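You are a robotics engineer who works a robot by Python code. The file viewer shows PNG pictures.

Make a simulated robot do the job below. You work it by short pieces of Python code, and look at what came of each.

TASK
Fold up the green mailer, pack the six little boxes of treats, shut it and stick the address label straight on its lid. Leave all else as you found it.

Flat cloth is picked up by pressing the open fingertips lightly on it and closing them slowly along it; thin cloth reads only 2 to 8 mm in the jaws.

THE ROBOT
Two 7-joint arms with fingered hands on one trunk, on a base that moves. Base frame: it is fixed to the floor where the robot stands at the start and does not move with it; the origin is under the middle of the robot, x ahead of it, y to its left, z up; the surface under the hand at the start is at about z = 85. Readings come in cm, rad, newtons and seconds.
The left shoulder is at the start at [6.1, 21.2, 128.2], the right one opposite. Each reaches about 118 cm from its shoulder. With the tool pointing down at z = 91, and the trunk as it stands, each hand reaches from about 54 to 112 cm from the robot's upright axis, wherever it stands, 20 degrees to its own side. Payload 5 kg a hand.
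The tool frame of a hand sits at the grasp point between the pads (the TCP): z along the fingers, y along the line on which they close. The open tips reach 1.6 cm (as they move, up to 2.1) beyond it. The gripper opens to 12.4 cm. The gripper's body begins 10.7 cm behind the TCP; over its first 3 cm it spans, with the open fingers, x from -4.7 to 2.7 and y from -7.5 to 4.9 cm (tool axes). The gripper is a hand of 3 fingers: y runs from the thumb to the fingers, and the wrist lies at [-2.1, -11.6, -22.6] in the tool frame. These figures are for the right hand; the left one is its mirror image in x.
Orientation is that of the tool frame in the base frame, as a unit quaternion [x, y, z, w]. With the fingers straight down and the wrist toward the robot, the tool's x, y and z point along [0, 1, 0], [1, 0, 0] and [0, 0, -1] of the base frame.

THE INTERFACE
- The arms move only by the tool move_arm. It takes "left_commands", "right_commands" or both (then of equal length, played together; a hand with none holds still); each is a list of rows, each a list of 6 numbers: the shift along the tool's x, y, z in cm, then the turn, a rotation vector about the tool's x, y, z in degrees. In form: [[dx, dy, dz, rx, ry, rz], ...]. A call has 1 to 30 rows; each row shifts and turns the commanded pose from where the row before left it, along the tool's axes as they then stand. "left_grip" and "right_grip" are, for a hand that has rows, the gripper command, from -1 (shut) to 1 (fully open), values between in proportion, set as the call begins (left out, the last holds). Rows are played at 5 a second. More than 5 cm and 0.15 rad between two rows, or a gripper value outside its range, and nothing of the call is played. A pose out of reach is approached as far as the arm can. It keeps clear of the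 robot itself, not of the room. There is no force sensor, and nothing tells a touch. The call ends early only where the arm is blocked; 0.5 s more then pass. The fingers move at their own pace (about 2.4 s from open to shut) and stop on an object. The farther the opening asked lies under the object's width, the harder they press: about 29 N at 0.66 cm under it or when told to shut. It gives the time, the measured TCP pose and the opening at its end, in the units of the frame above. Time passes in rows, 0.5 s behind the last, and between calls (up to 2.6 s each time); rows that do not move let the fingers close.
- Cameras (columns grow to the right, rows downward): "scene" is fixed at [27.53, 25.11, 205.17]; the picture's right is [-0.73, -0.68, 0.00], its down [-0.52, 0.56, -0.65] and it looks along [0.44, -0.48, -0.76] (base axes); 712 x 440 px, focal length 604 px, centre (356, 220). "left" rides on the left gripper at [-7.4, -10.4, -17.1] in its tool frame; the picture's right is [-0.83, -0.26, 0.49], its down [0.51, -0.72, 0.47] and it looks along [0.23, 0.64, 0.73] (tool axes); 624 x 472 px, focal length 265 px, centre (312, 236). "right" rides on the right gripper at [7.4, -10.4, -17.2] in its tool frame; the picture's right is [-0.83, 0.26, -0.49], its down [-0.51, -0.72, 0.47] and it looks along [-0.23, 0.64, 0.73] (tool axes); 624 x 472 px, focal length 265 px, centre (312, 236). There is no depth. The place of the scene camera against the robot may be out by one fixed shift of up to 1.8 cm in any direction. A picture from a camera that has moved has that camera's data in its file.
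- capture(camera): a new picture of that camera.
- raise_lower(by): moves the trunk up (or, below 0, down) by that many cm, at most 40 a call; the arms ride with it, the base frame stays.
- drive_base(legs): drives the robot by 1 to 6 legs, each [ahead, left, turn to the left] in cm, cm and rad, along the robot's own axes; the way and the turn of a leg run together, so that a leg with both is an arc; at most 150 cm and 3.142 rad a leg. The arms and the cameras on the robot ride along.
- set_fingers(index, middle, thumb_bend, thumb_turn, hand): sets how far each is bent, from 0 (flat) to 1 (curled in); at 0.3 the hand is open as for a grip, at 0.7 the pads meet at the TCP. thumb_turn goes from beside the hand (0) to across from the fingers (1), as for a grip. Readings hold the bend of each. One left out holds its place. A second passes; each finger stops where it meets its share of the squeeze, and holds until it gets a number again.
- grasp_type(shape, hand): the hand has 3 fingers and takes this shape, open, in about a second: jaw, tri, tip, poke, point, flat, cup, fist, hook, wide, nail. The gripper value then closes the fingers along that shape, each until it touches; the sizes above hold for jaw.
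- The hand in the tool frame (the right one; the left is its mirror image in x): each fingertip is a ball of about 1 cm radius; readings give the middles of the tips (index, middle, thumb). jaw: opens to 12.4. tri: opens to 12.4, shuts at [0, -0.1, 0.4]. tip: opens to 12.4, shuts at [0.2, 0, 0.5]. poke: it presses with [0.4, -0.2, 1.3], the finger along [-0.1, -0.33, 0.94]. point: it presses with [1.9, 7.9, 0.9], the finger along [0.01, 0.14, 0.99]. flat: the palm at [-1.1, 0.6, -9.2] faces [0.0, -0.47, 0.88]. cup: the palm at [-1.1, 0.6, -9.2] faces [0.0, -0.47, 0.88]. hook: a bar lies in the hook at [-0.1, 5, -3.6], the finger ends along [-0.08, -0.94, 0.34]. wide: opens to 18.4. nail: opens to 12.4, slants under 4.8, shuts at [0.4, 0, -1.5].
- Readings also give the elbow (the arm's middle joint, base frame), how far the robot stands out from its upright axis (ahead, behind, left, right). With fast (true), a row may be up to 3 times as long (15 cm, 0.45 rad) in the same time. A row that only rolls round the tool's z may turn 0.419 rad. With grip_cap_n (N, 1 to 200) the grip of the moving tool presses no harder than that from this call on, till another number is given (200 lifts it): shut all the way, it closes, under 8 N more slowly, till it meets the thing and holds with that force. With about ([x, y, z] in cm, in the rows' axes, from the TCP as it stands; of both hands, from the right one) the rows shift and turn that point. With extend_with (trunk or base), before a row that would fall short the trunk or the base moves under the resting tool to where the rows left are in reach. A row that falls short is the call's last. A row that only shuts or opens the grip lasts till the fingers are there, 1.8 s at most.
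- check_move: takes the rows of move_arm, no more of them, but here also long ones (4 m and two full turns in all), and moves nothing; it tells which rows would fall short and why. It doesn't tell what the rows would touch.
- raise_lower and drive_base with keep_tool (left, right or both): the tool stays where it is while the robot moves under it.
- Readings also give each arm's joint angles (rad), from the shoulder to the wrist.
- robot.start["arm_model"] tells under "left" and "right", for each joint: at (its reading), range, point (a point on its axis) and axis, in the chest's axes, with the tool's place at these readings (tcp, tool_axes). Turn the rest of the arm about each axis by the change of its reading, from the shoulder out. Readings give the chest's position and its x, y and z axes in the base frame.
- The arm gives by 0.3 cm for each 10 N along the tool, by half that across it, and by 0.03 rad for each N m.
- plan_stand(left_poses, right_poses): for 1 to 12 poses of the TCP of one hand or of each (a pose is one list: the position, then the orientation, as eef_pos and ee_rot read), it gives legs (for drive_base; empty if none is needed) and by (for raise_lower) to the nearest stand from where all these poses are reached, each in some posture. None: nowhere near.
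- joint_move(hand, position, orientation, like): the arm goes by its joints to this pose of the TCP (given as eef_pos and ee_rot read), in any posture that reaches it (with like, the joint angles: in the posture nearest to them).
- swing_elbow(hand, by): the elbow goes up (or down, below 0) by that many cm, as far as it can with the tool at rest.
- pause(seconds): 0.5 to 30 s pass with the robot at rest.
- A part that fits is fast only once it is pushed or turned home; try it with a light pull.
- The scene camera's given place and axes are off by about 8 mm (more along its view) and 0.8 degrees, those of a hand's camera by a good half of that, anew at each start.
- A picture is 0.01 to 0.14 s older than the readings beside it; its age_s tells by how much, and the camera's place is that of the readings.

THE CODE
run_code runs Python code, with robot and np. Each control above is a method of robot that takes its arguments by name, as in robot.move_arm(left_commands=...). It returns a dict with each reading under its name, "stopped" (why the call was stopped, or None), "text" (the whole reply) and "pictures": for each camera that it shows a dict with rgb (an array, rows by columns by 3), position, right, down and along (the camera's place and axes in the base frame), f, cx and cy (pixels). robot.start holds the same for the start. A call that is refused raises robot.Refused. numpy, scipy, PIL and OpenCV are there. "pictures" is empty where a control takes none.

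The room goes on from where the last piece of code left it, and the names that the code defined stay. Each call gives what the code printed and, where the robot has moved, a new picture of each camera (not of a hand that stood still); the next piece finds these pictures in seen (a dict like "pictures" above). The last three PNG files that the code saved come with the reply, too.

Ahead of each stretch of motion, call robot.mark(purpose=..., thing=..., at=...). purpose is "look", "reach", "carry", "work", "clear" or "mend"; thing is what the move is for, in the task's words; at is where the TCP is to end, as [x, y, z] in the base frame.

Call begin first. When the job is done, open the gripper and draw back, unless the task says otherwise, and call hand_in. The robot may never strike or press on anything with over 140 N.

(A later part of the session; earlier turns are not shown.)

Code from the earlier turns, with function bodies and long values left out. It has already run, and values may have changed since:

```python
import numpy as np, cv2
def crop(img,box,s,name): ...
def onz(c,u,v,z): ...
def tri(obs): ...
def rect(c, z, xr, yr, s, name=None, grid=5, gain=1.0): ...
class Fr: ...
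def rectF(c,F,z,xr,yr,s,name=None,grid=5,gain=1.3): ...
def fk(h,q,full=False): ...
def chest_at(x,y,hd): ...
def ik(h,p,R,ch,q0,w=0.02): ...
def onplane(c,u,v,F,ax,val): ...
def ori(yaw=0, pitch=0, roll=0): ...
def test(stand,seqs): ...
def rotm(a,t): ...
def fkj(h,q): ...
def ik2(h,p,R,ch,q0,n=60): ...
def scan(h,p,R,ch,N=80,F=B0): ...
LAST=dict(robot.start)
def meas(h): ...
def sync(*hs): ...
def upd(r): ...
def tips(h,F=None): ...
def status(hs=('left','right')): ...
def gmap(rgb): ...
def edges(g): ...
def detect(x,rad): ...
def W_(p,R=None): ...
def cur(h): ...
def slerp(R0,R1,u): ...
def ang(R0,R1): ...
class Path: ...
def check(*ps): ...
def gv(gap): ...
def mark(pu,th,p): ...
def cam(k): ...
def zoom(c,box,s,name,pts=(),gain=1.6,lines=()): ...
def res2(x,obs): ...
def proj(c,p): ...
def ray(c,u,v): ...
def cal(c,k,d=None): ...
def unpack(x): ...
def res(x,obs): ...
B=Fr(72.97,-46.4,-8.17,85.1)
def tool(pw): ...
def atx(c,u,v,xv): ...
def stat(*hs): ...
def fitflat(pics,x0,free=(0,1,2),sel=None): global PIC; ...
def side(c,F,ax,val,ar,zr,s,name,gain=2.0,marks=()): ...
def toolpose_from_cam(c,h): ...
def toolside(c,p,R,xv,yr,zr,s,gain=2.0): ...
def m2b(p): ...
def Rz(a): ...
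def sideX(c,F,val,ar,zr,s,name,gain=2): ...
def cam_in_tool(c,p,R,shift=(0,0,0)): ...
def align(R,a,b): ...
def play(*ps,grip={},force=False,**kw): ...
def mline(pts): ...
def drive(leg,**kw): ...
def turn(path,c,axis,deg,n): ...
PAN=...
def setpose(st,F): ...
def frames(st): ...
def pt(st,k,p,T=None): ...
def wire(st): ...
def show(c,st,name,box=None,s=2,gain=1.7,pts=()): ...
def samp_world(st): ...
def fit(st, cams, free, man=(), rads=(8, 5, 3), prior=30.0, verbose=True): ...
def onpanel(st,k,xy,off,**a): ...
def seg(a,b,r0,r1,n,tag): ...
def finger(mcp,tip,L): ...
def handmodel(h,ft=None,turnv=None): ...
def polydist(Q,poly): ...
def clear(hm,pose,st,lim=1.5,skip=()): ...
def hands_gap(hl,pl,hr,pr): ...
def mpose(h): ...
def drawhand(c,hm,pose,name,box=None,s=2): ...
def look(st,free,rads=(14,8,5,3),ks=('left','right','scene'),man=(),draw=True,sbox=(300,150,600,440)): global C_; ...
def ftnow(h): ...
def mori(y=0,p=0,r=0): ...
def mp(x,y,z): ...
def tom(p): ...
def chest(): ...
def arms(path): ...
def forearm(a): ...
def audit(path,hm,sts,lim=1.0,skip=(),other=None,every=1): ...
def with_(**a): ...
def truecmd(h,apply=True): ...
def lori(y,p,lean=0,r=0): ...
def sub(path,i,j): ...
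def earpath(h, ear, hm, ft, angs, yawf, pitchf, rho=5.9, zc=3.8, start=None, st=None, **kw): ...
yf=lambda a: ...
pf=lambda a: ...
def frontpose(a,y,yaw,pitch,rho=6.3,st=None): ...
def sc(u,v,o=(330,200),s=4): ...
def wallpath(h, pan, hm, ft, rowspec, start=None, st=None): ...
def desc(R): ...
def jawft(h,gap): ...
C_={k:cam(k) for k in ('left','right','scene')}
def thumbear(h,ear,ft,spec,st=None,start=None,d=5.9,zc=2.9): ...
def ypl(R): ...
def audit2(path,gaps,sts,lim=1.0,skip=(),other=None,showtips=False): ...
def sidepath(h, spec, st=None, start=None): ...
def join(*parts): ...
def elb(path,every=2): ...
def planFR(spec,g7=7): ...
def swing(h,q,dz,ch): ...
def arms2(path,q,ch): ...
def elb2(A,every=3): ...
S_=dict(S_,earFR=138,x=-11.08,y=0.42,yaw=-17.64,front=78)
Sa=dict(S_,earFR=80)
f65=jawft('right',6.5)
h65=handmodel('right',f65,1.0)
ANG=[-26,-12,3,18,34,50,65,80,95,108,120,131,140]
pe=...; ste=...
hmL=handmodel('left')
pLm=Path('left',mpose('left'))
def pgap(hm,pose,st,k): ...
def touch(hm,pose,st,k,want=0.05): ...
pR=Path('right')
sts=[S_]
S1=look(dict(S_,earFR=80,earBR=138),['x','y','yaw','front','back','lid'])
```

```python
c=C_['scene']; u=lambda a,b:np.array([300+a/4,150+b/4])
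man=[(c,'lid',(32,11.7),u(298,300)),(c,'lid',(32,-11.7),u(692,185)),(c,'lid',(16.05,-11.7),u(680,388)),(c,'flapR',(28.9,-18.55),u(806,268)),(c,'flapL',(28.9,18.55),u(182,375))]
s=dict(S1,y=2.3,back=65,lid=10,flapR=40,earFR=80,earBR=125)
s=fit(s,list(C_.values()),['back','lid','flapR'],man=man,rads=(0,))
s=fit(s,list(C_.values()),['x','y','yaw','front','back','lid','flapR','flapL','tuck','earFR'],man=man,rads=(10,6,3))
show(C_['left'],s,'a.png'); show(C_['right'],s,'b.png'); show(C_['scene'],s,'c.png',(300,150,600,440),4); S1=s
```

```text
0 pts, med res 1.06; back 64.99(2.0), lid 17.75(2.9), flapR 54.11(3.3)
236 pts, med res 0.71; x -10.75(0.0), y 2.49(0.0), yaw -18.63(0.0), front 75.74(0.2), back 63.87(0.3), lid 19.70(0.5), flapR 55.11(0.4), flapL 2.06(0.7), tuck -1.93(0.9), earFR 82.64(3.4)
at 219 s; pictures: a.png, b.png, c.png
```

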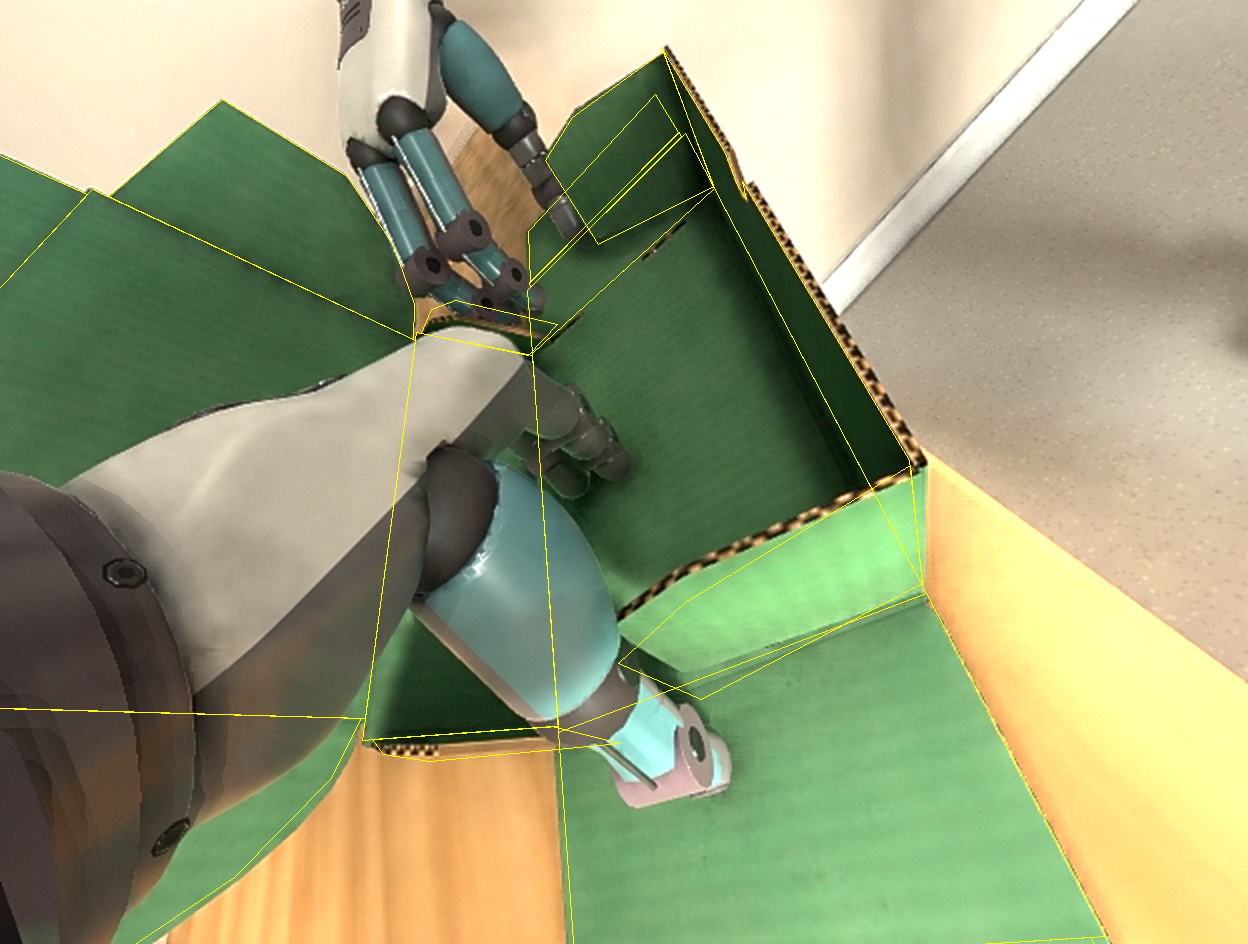

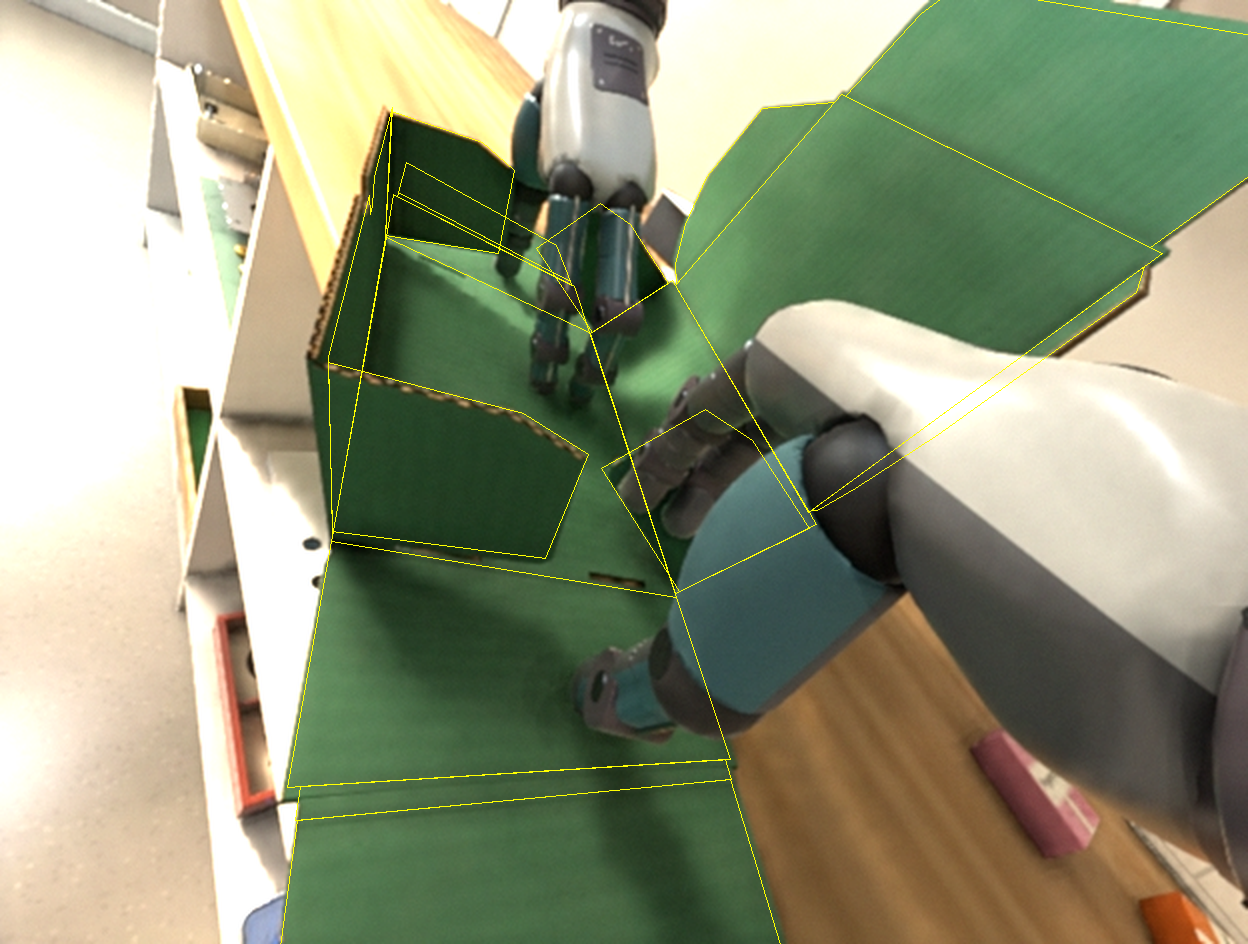

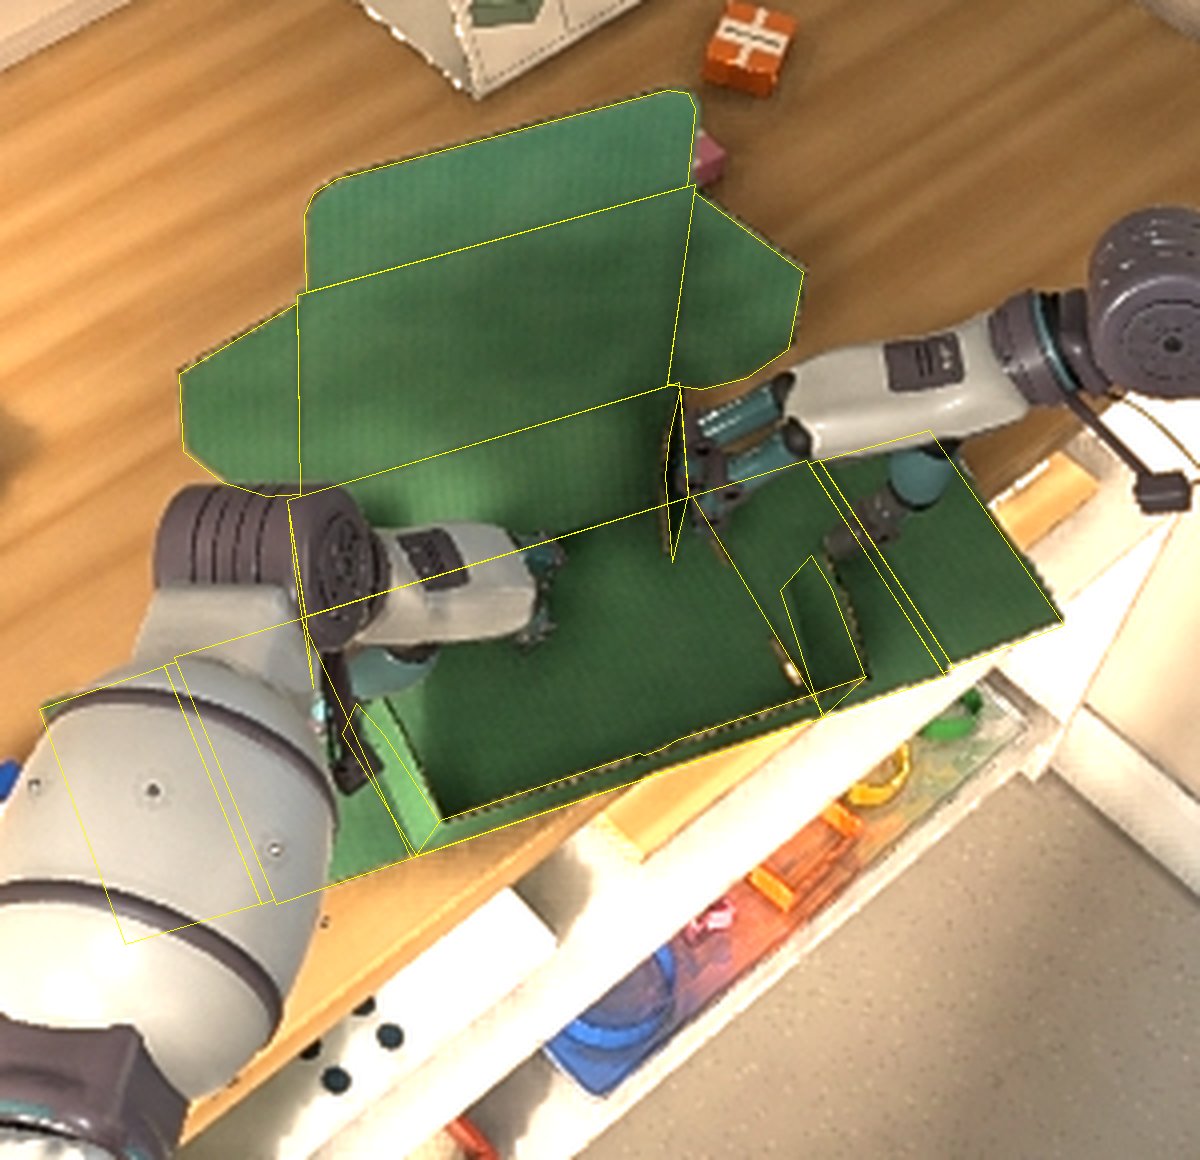

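```python
S_=dict(S1,earBR=128,earFR=78,earFL=86,tuck=0,flapL=0,y=2.35); truecmd('right')
print(tom(tips('right')).round(2), tom(tips('left')).round(2), ypl(cur('right')[1]))
hR=handmodel('right'); print('now',clear(hR,mpose('right'),S_,2.0))
pp=lambda al,e=90: pt(dict(S_,back=al,earBR=e),'earBR',(8.15+3.6,-(12.5+5.3)))
print('pinch pts',tom(pp(64)).round(2),tom(pp(91)).round(2))
pR=Path('right'); sts=[S_]; gaps=[6.5]
for q,yw,pi,ln,e,g in [((0.6,-14.4,4.4),73,12,4,118,7.5),((-0.6,-14.2,5.0),80,8,8,106,8),((-0.9,-13.9,5.6),86,4,11,68,8),((0.9,-13.6,5.8),90,1,13,68,8),((3.0,-13.2,5.8),90,-1,15,68,8),((4.8,-12.9,5.9),90,-2,16,68,8)]:
    pR.to(mp(*q),lori(yw,pi,ln),n=1); sts.append(dict(S_,earBR=e)); gaps.append(g)
hmL=handmodel('left'); pLm=Path('left',mpose('left'))
audit2(pR,gaps,sts,1.5,other=(hmL,pLm),showtips=True)
```

```text
right cmd offset [-0.01 -0.07 -0.05] spread [0.08 0.11 0.  ]
[[  3.23 -10.26   4.59]
 [  5.47 -10.78   4.49]
 [  0.7  -18.15   2.15]] [[ 1.85  1.86  1.19]
 [ 4.34  1.75  1.71]
 [ 0.43 15.38  1.37]] (np.float64(67.0), np.float64(16.0), np.float64(0.0))
now earBR/middleT 0.2 earBR/middle2 0.3 earBR/middle3 0.3 flapR/palm 0.6 sideR/thumbT 0.9 earBR/index2 1.1 earBR/index3 1.1 earBR/indexT 1.1
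pinch pts [  4.96 -12.5    5.66] [  2.79 -12.5    3.61]
0  el [-61. -42.   6.] m0.45  tab thumbT 1.2   earBR/middle2 0.5 earBR/middle3 0.5 earBR/middleT 0.6 flapR/palm 0.6 sideR/thumbT 1.0 earBR/index2 1.2 earBR/index3 1.2 earBR/indexT 1.2 [[3.3, -10.5, 4.5], [5.5, -11.4, 4.4], [0.8, -18.3, 2.2]]
1  el [-61. -43.   7.] m0.41  tab thumbT 2.0   earBR/middle2 -0.2 earBR/middle3 -0.2 earBR/middleT 0.0 earBR/indexT 0.8 earBR/index3 1.1 earBR/middle1 1.4 [[1.1, -9.7, 5.0], [3.5, -10.3, 5.1], [-0.7, -18.8, 3.0]]
2 BIG el [-59. -44.   9.] m0.38     earBR/middleT 0.0 earBR/middle3 0.7 earBR/middle2 1.3 [[-0.6, -9.2, 5.3], [1.8, -9.5, 5.6], [-1.4, -19.0, 3.9]]
3  el [-57. -44.  10.] m0.38      [[-1.4, -8.9, 5.4], [1.0, -9.0, 5.8], [-1.2, -18.9, 4.9]]
4  el [-55. -44.  11.] m0.42      [[0.1, -8.7, 5.3], [2.5, -8.6, 5.8], [0.9, -18.6, 5.4]]
5  el [-53. -43.  11.] m0.45      [[2.3, -8.3, 5.1], [4.7, -8.2, 5.7], [3.0, -18.2, 5.6]]
6  el [-52. -43.  11.] m0.49      [[4.1, -8.0, 5.1], [6.5, -7.9, 5.7], [4.8, -17.9, 5.8]]
at 222 s; pictures: scene
```

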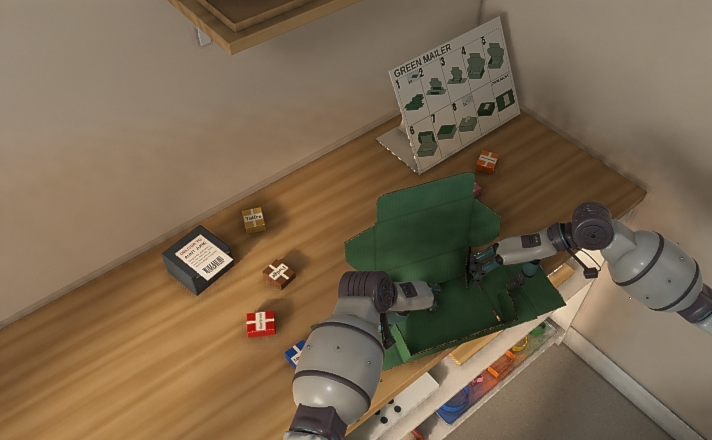

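```python
pR=Path('right')
for q,yw,pi,ln in [((0.8,-14.4,4.3),72,12.5,3.5),((-0.4,-14.2,4.9),77.5,9,7),((-0.9,-13.9,5.5),83,5.5,10),((0.5,-13.6,5.8),88,2,13)]:
    pR.to(mp(*q),lori(yw,pi,ln),n=1)
mark('reach','back right ear of the green mailer',mp(4.8,-12.9,5.9)); play(pR,grip={'right':gv(8)}); stat()
S1=look(dict(S_,earBR=70,back=68),['x','y','yaw','front','back','lid','flapR','earFR','earBR'])
```

```text
left tcp [-6.44  9.68  1.64] dev [ 0.05 -0.2   0.78] rot dev [ 0.01 -0.3  -0.47] gap 11.06 [0.34, 0.3, 0.38, 0.97]
   tips [[-8.17, 3.77, 0.89], [-6.21, 2.4, 1.69], [-5.24, 16.43, 1.36]] elbow [-34.  56.  25.] q [ 1.49  0.66 -1.3   1.68  1.59 -0.98 -0.99]
right tcp [-14.49 -10.52   5.8 ] dev [0.13 0.18 0.  ] rot dev [-0.31  0.02  0.21] gap 8.13 [0.44, 0.44, 0.44, 0.99]
   tips [[-13.38, -5.66, 5.27], [-11.21, -6.38, 5.82], [-16.12, -15.29, 5.18]] elbow [-55. -44.  10.] q [ 0.74  0.75 -0.33  2.11  1.1  -1.34 -0.6 ]
219 pts, med res 0.68; x -10.59(0.0), y 2.71(0.0), yaw -18.74(0.0), front 74.03(0.2), back 65.13(0.5), lid 18.12(0.7), flapR 48.52(1.5), earFR 85.22(2.7), earBR 75.47(0.7)
at 226 s; pictures: scene, right, a.png, b.png, c.png
```

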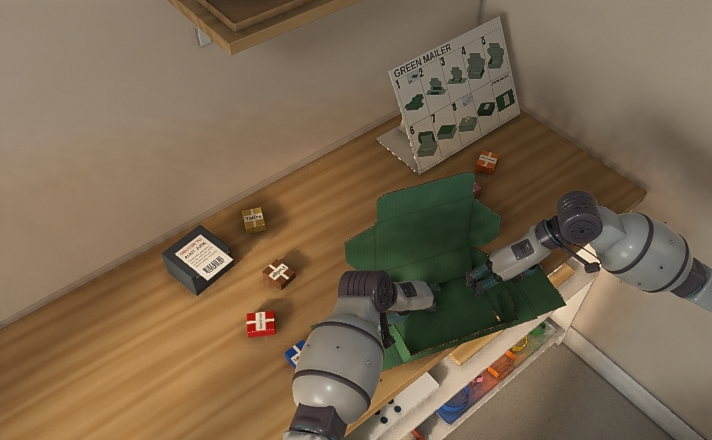

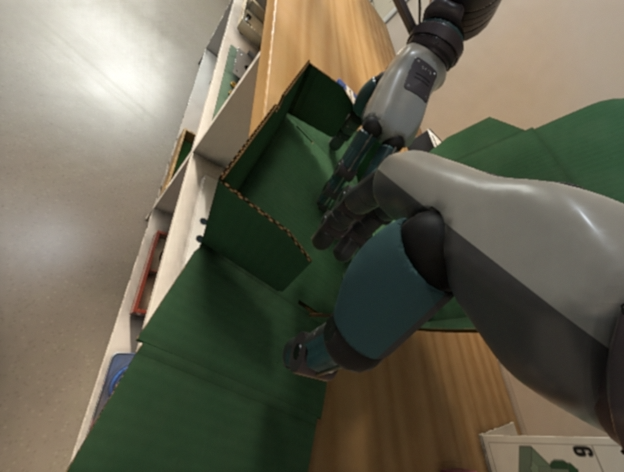

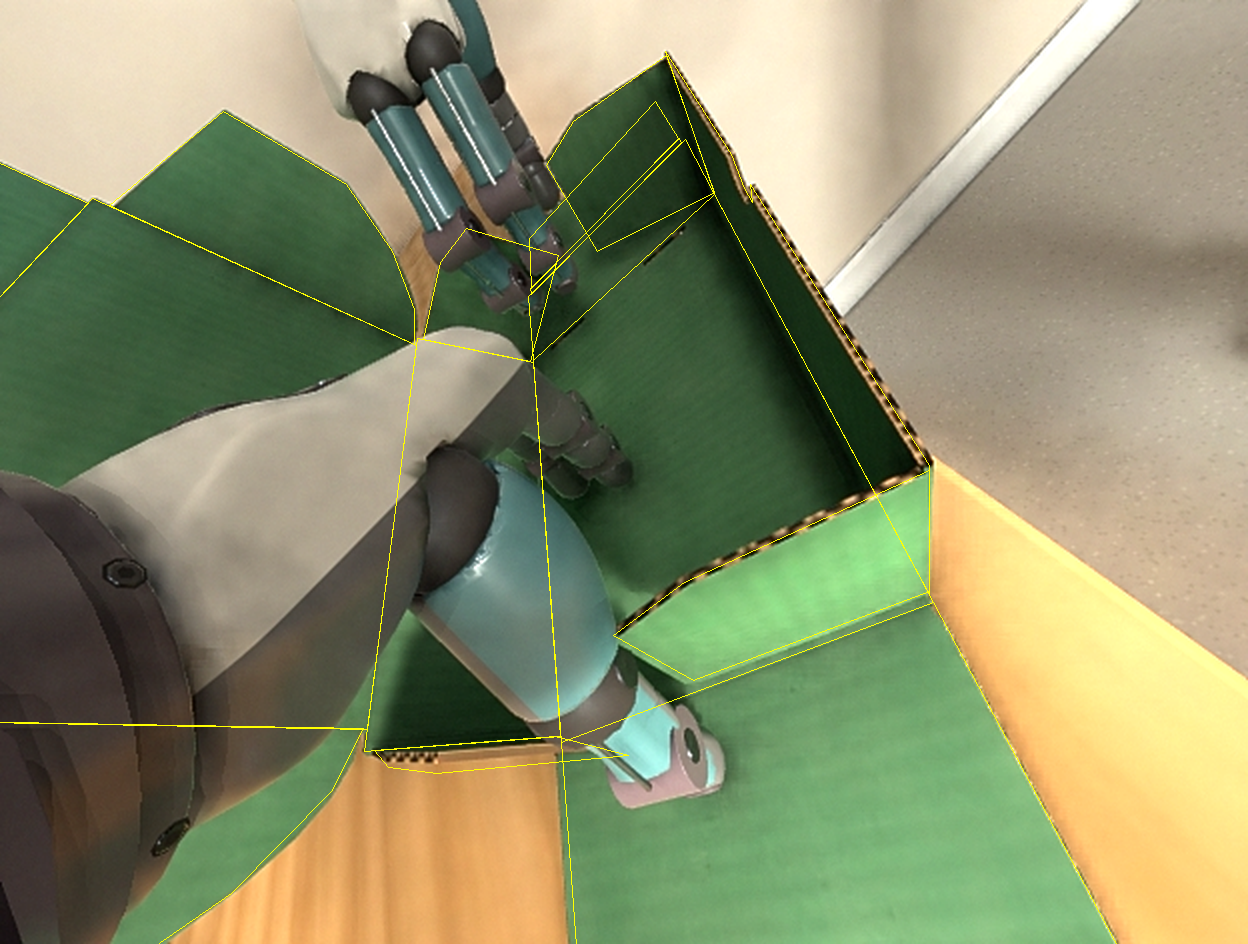

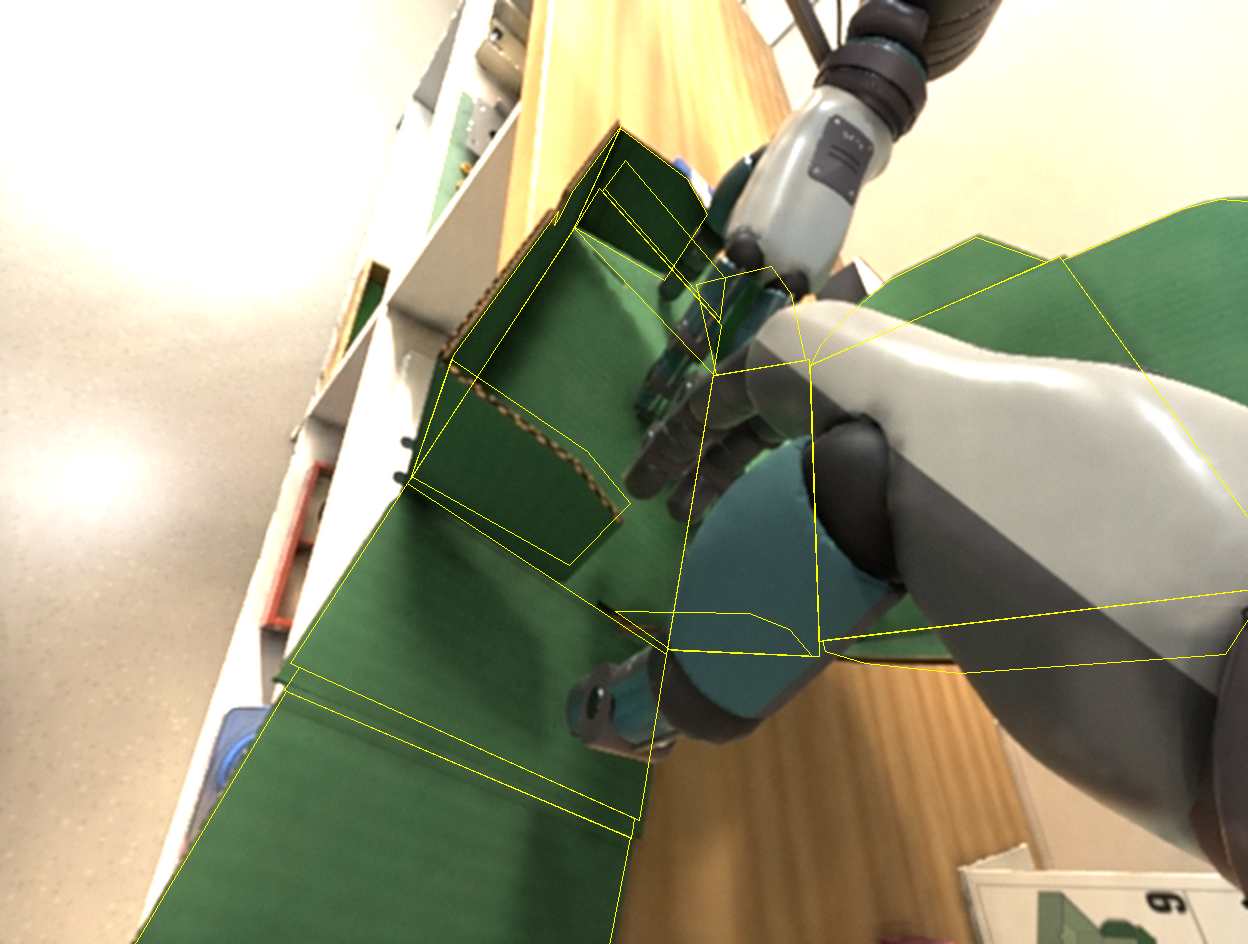

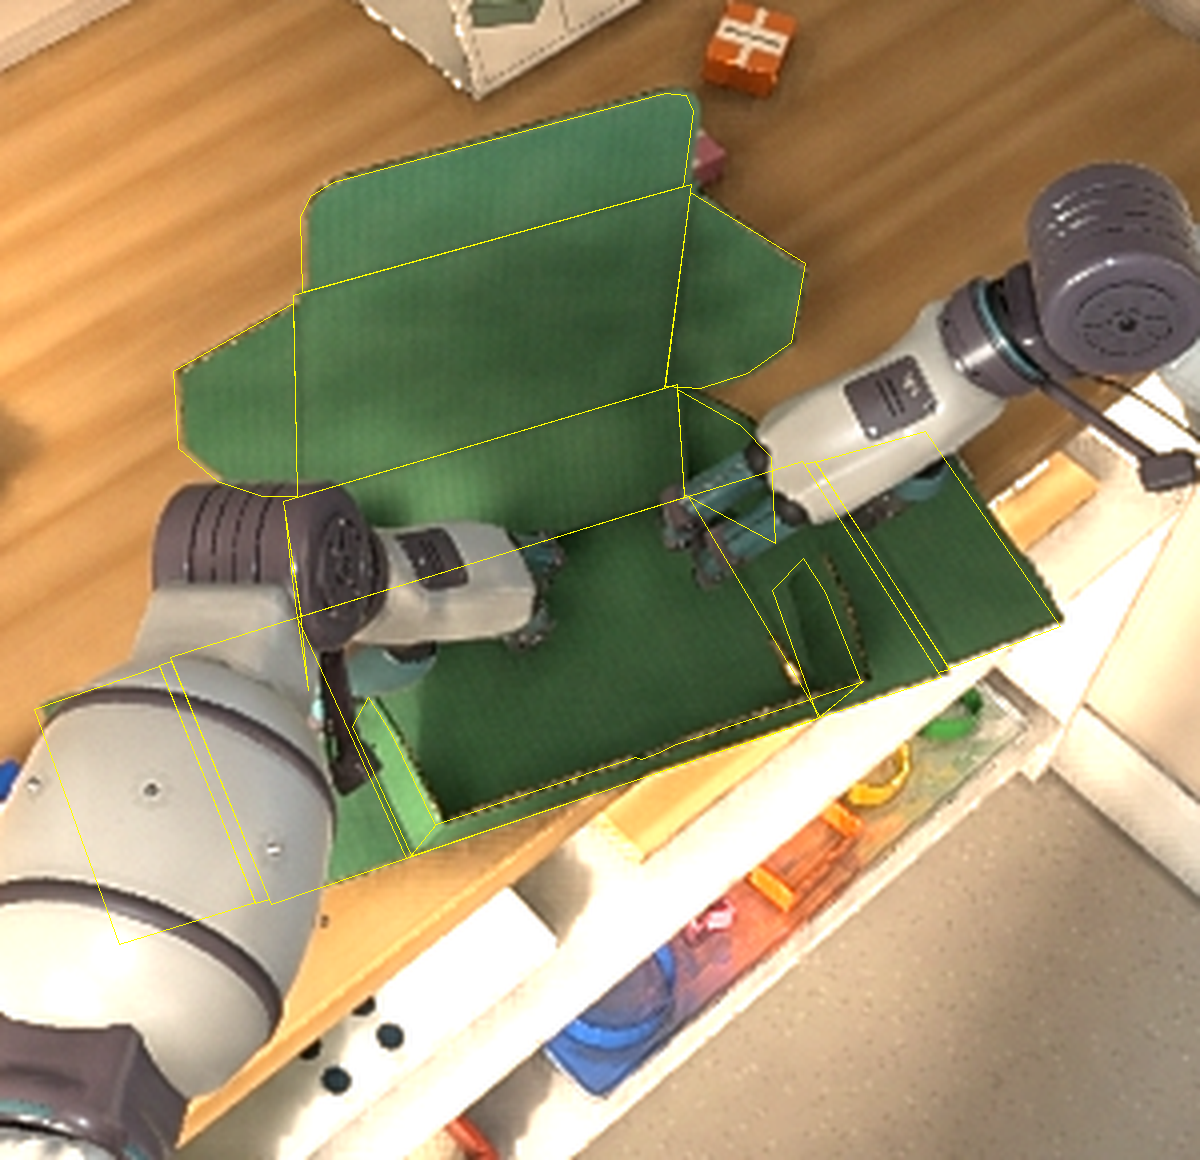

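```python
S_=dict(S1,earBR=68,earFR=78,flapR=52,x=-10.7,y=2.5,yaw=-18.68,front=75)
pp=lambda al,e=90: pt(dict(S_,back=al,earBR=e),'earBR',(8.15+3.6,-(12.5+5.3)))
pA=Path('right').to(mp(2.8,-13.2,5.8),lori(90,0,15),n=1).to(pp(65)+Rz(S_['yaw'])@[-0.2,-0.3,0.1],lori(90,-2,16),n=1).wait(2).to(pp(65),n=2).wait(3)
pB=Path('right',pA.P[-1]); sts=[dict(S_,earBR=90)]
N=9
for i in range(1,N+1):
    u_=i/N; al=65+26*min(1,u_*1.15); pB.to(pp(al),lori(90,-2+16*u_,16-43*u_),n=1); sts.append(dict(S_,back=al,earBR=90))
hp=handmodel('right',jawft('right',0.3),1.0)
for (p,R),s in zip(pB.P,sts):
    out=[]
    for be in (52,30,15,5,-10):
        for lid in np.arange(30,-70,-1):
            s2=dict(s,lid=lid,flapR=be); ds=[pgap(hp,(p,R),s2,k)+(k,) for k in('flapR','lid','tuck')]
            T=frames(s2); Q=hp[0]@R.T+p; loc=(Q-T['lid'][1])@T['lid'][0]
            if min(ds)[0]>0 and (loc[:,2][(loc[:,1]>-18.5)&(loc[:,0]>16)&(loc[:,0]<32)]>0).all(): break
        out.append('%d:%d(%s)'%(be,lid,min(ds)[1]))
    print(round(s['back']),' '.join(out))
audit2(pB,[0.3],[dict(s,lid=-40,flapR=0) for s in sts],0.8,other=(hmL,pLm),showtips=True)
```

```text
65 52:28(palm) 30:30(palm) 15:30(palm) 5:30(middle3) -10:30(middle3)
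68 52:19(palm) 30:29(palm) 15:30(palm) 5:30(palm) -10:30(palm)
72 52:8(palm) 30:19(palm) 15:26(palm) 5:30(palm) -10:30(palm)
75 52:-5(palm) 30:8(palm) 15:16(palm) 5:21(palm) -10:28(palm)
78 52:-18(palm) 30:-4(palm) 15:6(palm) 5:12(palm) -10:19(palm)
82 52:-32(palm) 30:-16(palm) 15:-6(palm) 5:1(palm) -10:8(palm)
85 52:-47(palm) 30:-32(palm) 15:-19(palm) 5:-11(palm) -10:-5(palm)
88 52:-66(palm) 30:-48(palm) 15:-34(palm) 5:-25(palm) -10:-20(palm)
91 52:-69(palm) 30:-66(palm) 15:-50(palm) 5:-40(palm) -10:-37(palm)
91 52:-69(palm) 30:-69(palm) 15:-69(middle1) 5:-69(middle1) -10:-69(middle1)
0  el [-51. -43.  11.] m0.49     earBR/indexT 0.0 earBR/middleT 0.1 earBR/thumbT 0.1 earBR/index3 0.7 [[4.2, -11.4, 4.9], [6.6, -11.4, 5.5], [5.0, -13.8, 5.3]]
1  el [-51. -42.  11.] m0.53     earBR/indexT 0.1 earBR/middleT 0.1 earBR/thumbT 0.1 earBR/index3 0.7 [[3.9, -11.4, 4.8], [6.2, -11.4, 5.2], [4.6, -13.7, 5.0]]
2  el [-51. -42.  11.] m0.58     earBR/indexT 0.1 earBR/middleT 0.1 earBR/thumbT 0.1 earBR/index3 0.7 [[3.5, -11.3, 4.6], [5.9, -11.3, 4.9], [4.3, -13.7, 4.8]]
3  el [-50. -42.  10.] m0.57     earBR/indexT 0.1 earBR/middleT 0.1 earBR/thumbT 0.1 earBR/index3 0.6 [[3.2, -11.3, 4.5], [5.6, -11.3, 4.6], [4.0, -13.7, 4.5]]
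4  el [-50. -41.  10.] m0.55     earBR/indexT 0.1 earBR/middleT 0.1 earBR/thumbT 0.1 earBR/index3 0.6 earBR/middle3 0.8 [[2.9, -11.3, 4.4], [5.3, -11.3, 4.2], [3.7, -13.7, 4.2]]
5  el [-50. -41.  10.] m0.53     earBR/indexT 0.1 earBR/middleT 0.1 earBR/thumbT 0.1 earBR/index3 0.6 earBR/middle3 0.8 [[2.6, -11.3, 4.2], [5.0, -11.3, 3.9], [3.4, -13.7, 3.9]]
6  el [-50. -40.  10.] m0.51     earBR/thumbT 0.0 earBR/indexT 0.1 earBR/middleT 0.1 earBR/index3 0.6 earBR/middle3 0.8 [[2.3, -11.3, 4.0], [4.7, -11.3, 3.5], [3.1, -13.7, 3.6]]
7  el [-50. -40.   9.] m0.50     earBR/thumbT 0.0 earBR/indexT 0.1 earBR/middleT 0.1 earBR/index3 0.6 earBR/middle3 0.7 [[2.1, -11.3, 3.8], [4.4, -11.3, 3.1], [2.8, -13.7, 3.3]]
8  el [-50. -39.   9.] m0.48  tab middleT 1.8   earBR/thumbT 0.0 earBR/indexT 0.1 earBR/middleT 0.1 flapR/palm 0.2 back/middle1 0.3 lid/middle1 0.3 lid/palm 0.3 earBR/index3 0.6 [[2.0, -11.3, 3.7], [4.2, -11.3, 2.8], [2.5, -13.6, 3.0]]
9  el [-49. -39.   9.] m0.46  tab middleT 1.7   flapR/palm -0.8 back/middle1 -0.3 lid/middle1 -0.3 lid/palm -0.3 earBR/thumbT -0.0 earBR/indexT 0.2 earBR/middleT 0.2 back/middle2 0.3 [[2.0, -11.3, 3.8], [4.1, -11.3, 2.7], [2.5, -13.6, 3.0]]
at 226 s; pictures: none, as the robot has not moved
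```

```python
mark('reach','back right ear of the green mailer',pA.P[-1][0]); play(pA,grip={'right':-1}); stat('right'); print(tom(tips('right')).round(2))
assert LAST['right_finger_gap']<1.0
pB=Path('right'); N=8
for i in range(1,N+1):
    u_=i/N; al=65+26*u_; pB.to(pp(al),lori(90,-2+16*min(1,u_*1.2),16-33*u_),n=1)
mark('work','back wall of the green mailer',pB.P[-1][0]); play(pB); stat(); print(tom(tips('right')).round(2))
S1=look(dict(S_,earBR=90,back=86,lid=-22,flapR=8),['x','y','yaw','front','back','lid','flapR'])
```

```text
right tcp [-10.04 -10.76   5.61] dev [0.05 0.14 0.01] rot dev [ 0.23 -0.09  0.08] gap 1.48 [0.68, 0.69, 0.62, 1.0]
   tips [[-10.25, -9.38, 4.85], [-8.09, -10.44, 5.55], [-10.7, -12.92, 5.37]] elbow [-51. -42.  11.] q [ 0.84  0.7  -0.4   2.02  1.04 -1.38 -0.66]
[[  4.23 -11.11   4.85]
 [  6.62 -11.42   5.55]
 [  4.94 -14.61   5.37]]
Traceback (most recent call last):
  File "code98", line 2, in <module>
    assert LAST['right_finger_gap']<1.0
           ^^^^^^^^^^^^^^^^^^^^^^^^^^^^
AssertionError
at 229 s; pictures: scene, right
```

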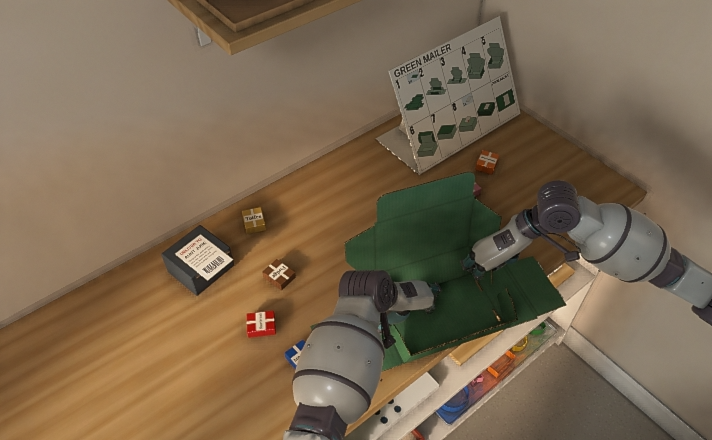

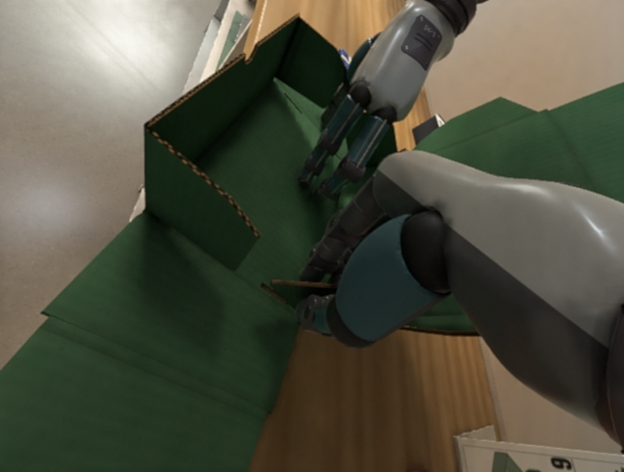

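```python
f=ftnow('right'); print(f.round(2)); print(tom(f@mpose('right')[1].T+mpose('right')[0]).round(2))
zoom(cam('right'),(220,200,400,380),5,'a.png',gain=2.5); zoom(cam('left'),(150,50,400,250),4,'b.png',gain=2.2)
```

```text
[[ 0.71  0.29  0.32]
 [-1.53  0.4   0.44]
 [ 0.02 -1.41  0.26]]
[[  4.28 -12.06   5.1 ]
 [  6.47 -11.96   5.6 ]
 [  4.91 -13.76   5.4 ]]
at 233 s; pictures: scene, right, a.png, b.png
```

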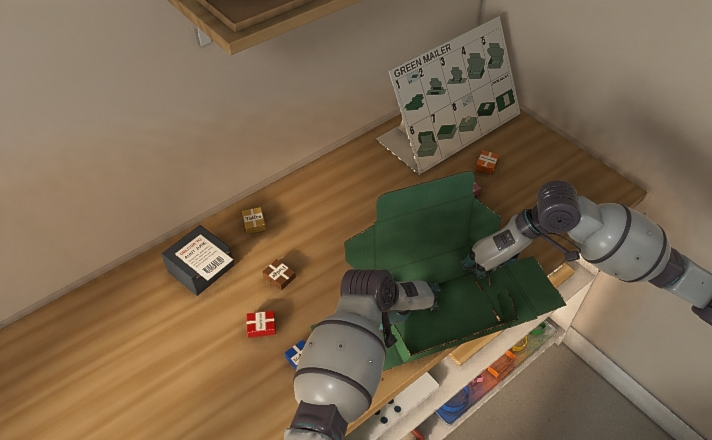

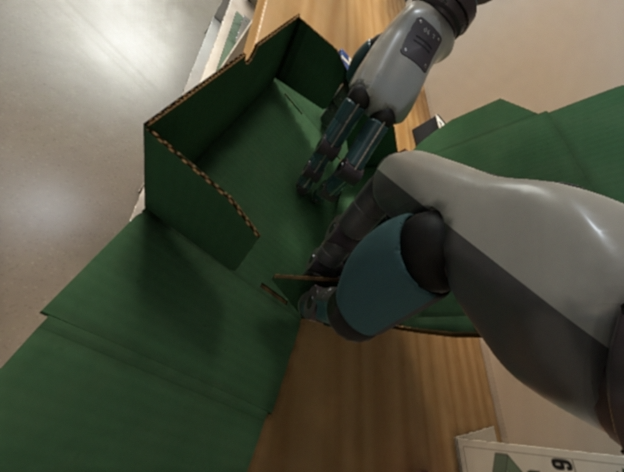

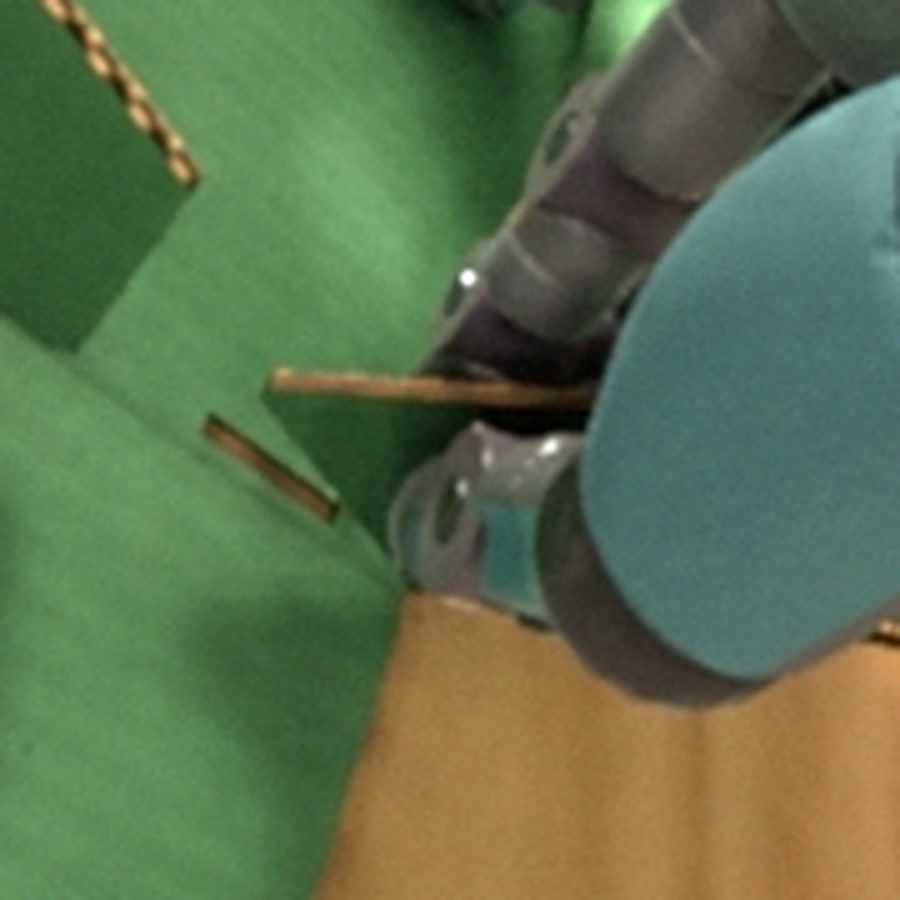

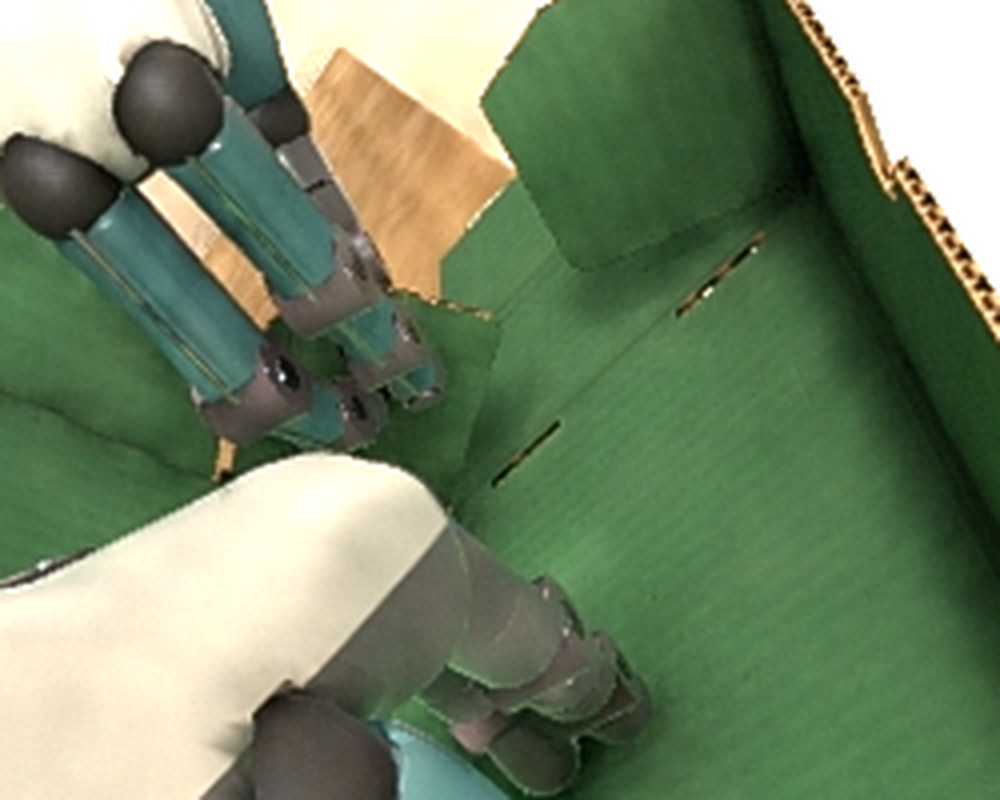

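```python
pB=Path('right'); N=8
for i in range(1,N+1):
    u_=i/N; al=65+26*u_; pB.to(pp(al),lori(90,-2+16*min(1,u_*1.2),16-33*u_),n=1)
mark('work','back wall of the green mailer',pB.P[-1][0]); play(pB); stat(); print(tom(tips('right')).round(2))
S1=look(dict(S_,earBR=90,back=86,lid=-22,flapR=8),['x','y','yaw','front','back','lid','flapR'])
```

```text
left tcp [-6.58  9.64  1.51] dev [-0.09 -0.23  0.65] rot dev [ 0.92 -0.43 -0.38] gap 11.04 [0.3, 0.3, 0.38, 0.97]
   tips [[-8.59, 2.79, 0.96], [-6.34, 2.36, 1.45], [-5.4, 16.49, 1.32]] elbow [-34.  56.  25.] q [ 1.5   0.66 -1.31  1.68  1.58 -0.99 -0.98]
right tcp [-11.77 -10.24   4.18] dev [ 0.29 -0.    0.57] rot dev [-0.57 -1.54 -0.08] gap 0.0 [0.71, 0.71, 0.67, 1.0]
   tips [[-12.34, -9.5, 3.98], [-10.24, -10.17, 3.55], [-11.99, -11.38, 3.71]] elbow [-51. -40.   9.] q [ 0.83  0.64 -0.28  1.72  1.55 -1.46 -0.67]
[[  2.29 -11.89   3.98]
 [  4.5  -11.85   3.55]
 [  3.22 -13.57   3.71]]
157 pts, med res 0.49; x -10.73(0.0), y 2.51(0.0), yaw -19.18(0.1), front 75.08(0.2), back 83.80(0.7), lid -30.94(1.8), flapR 8.00(30.0)
at 238 s; pictures: scene, right, a.png, b.png, c.png
```

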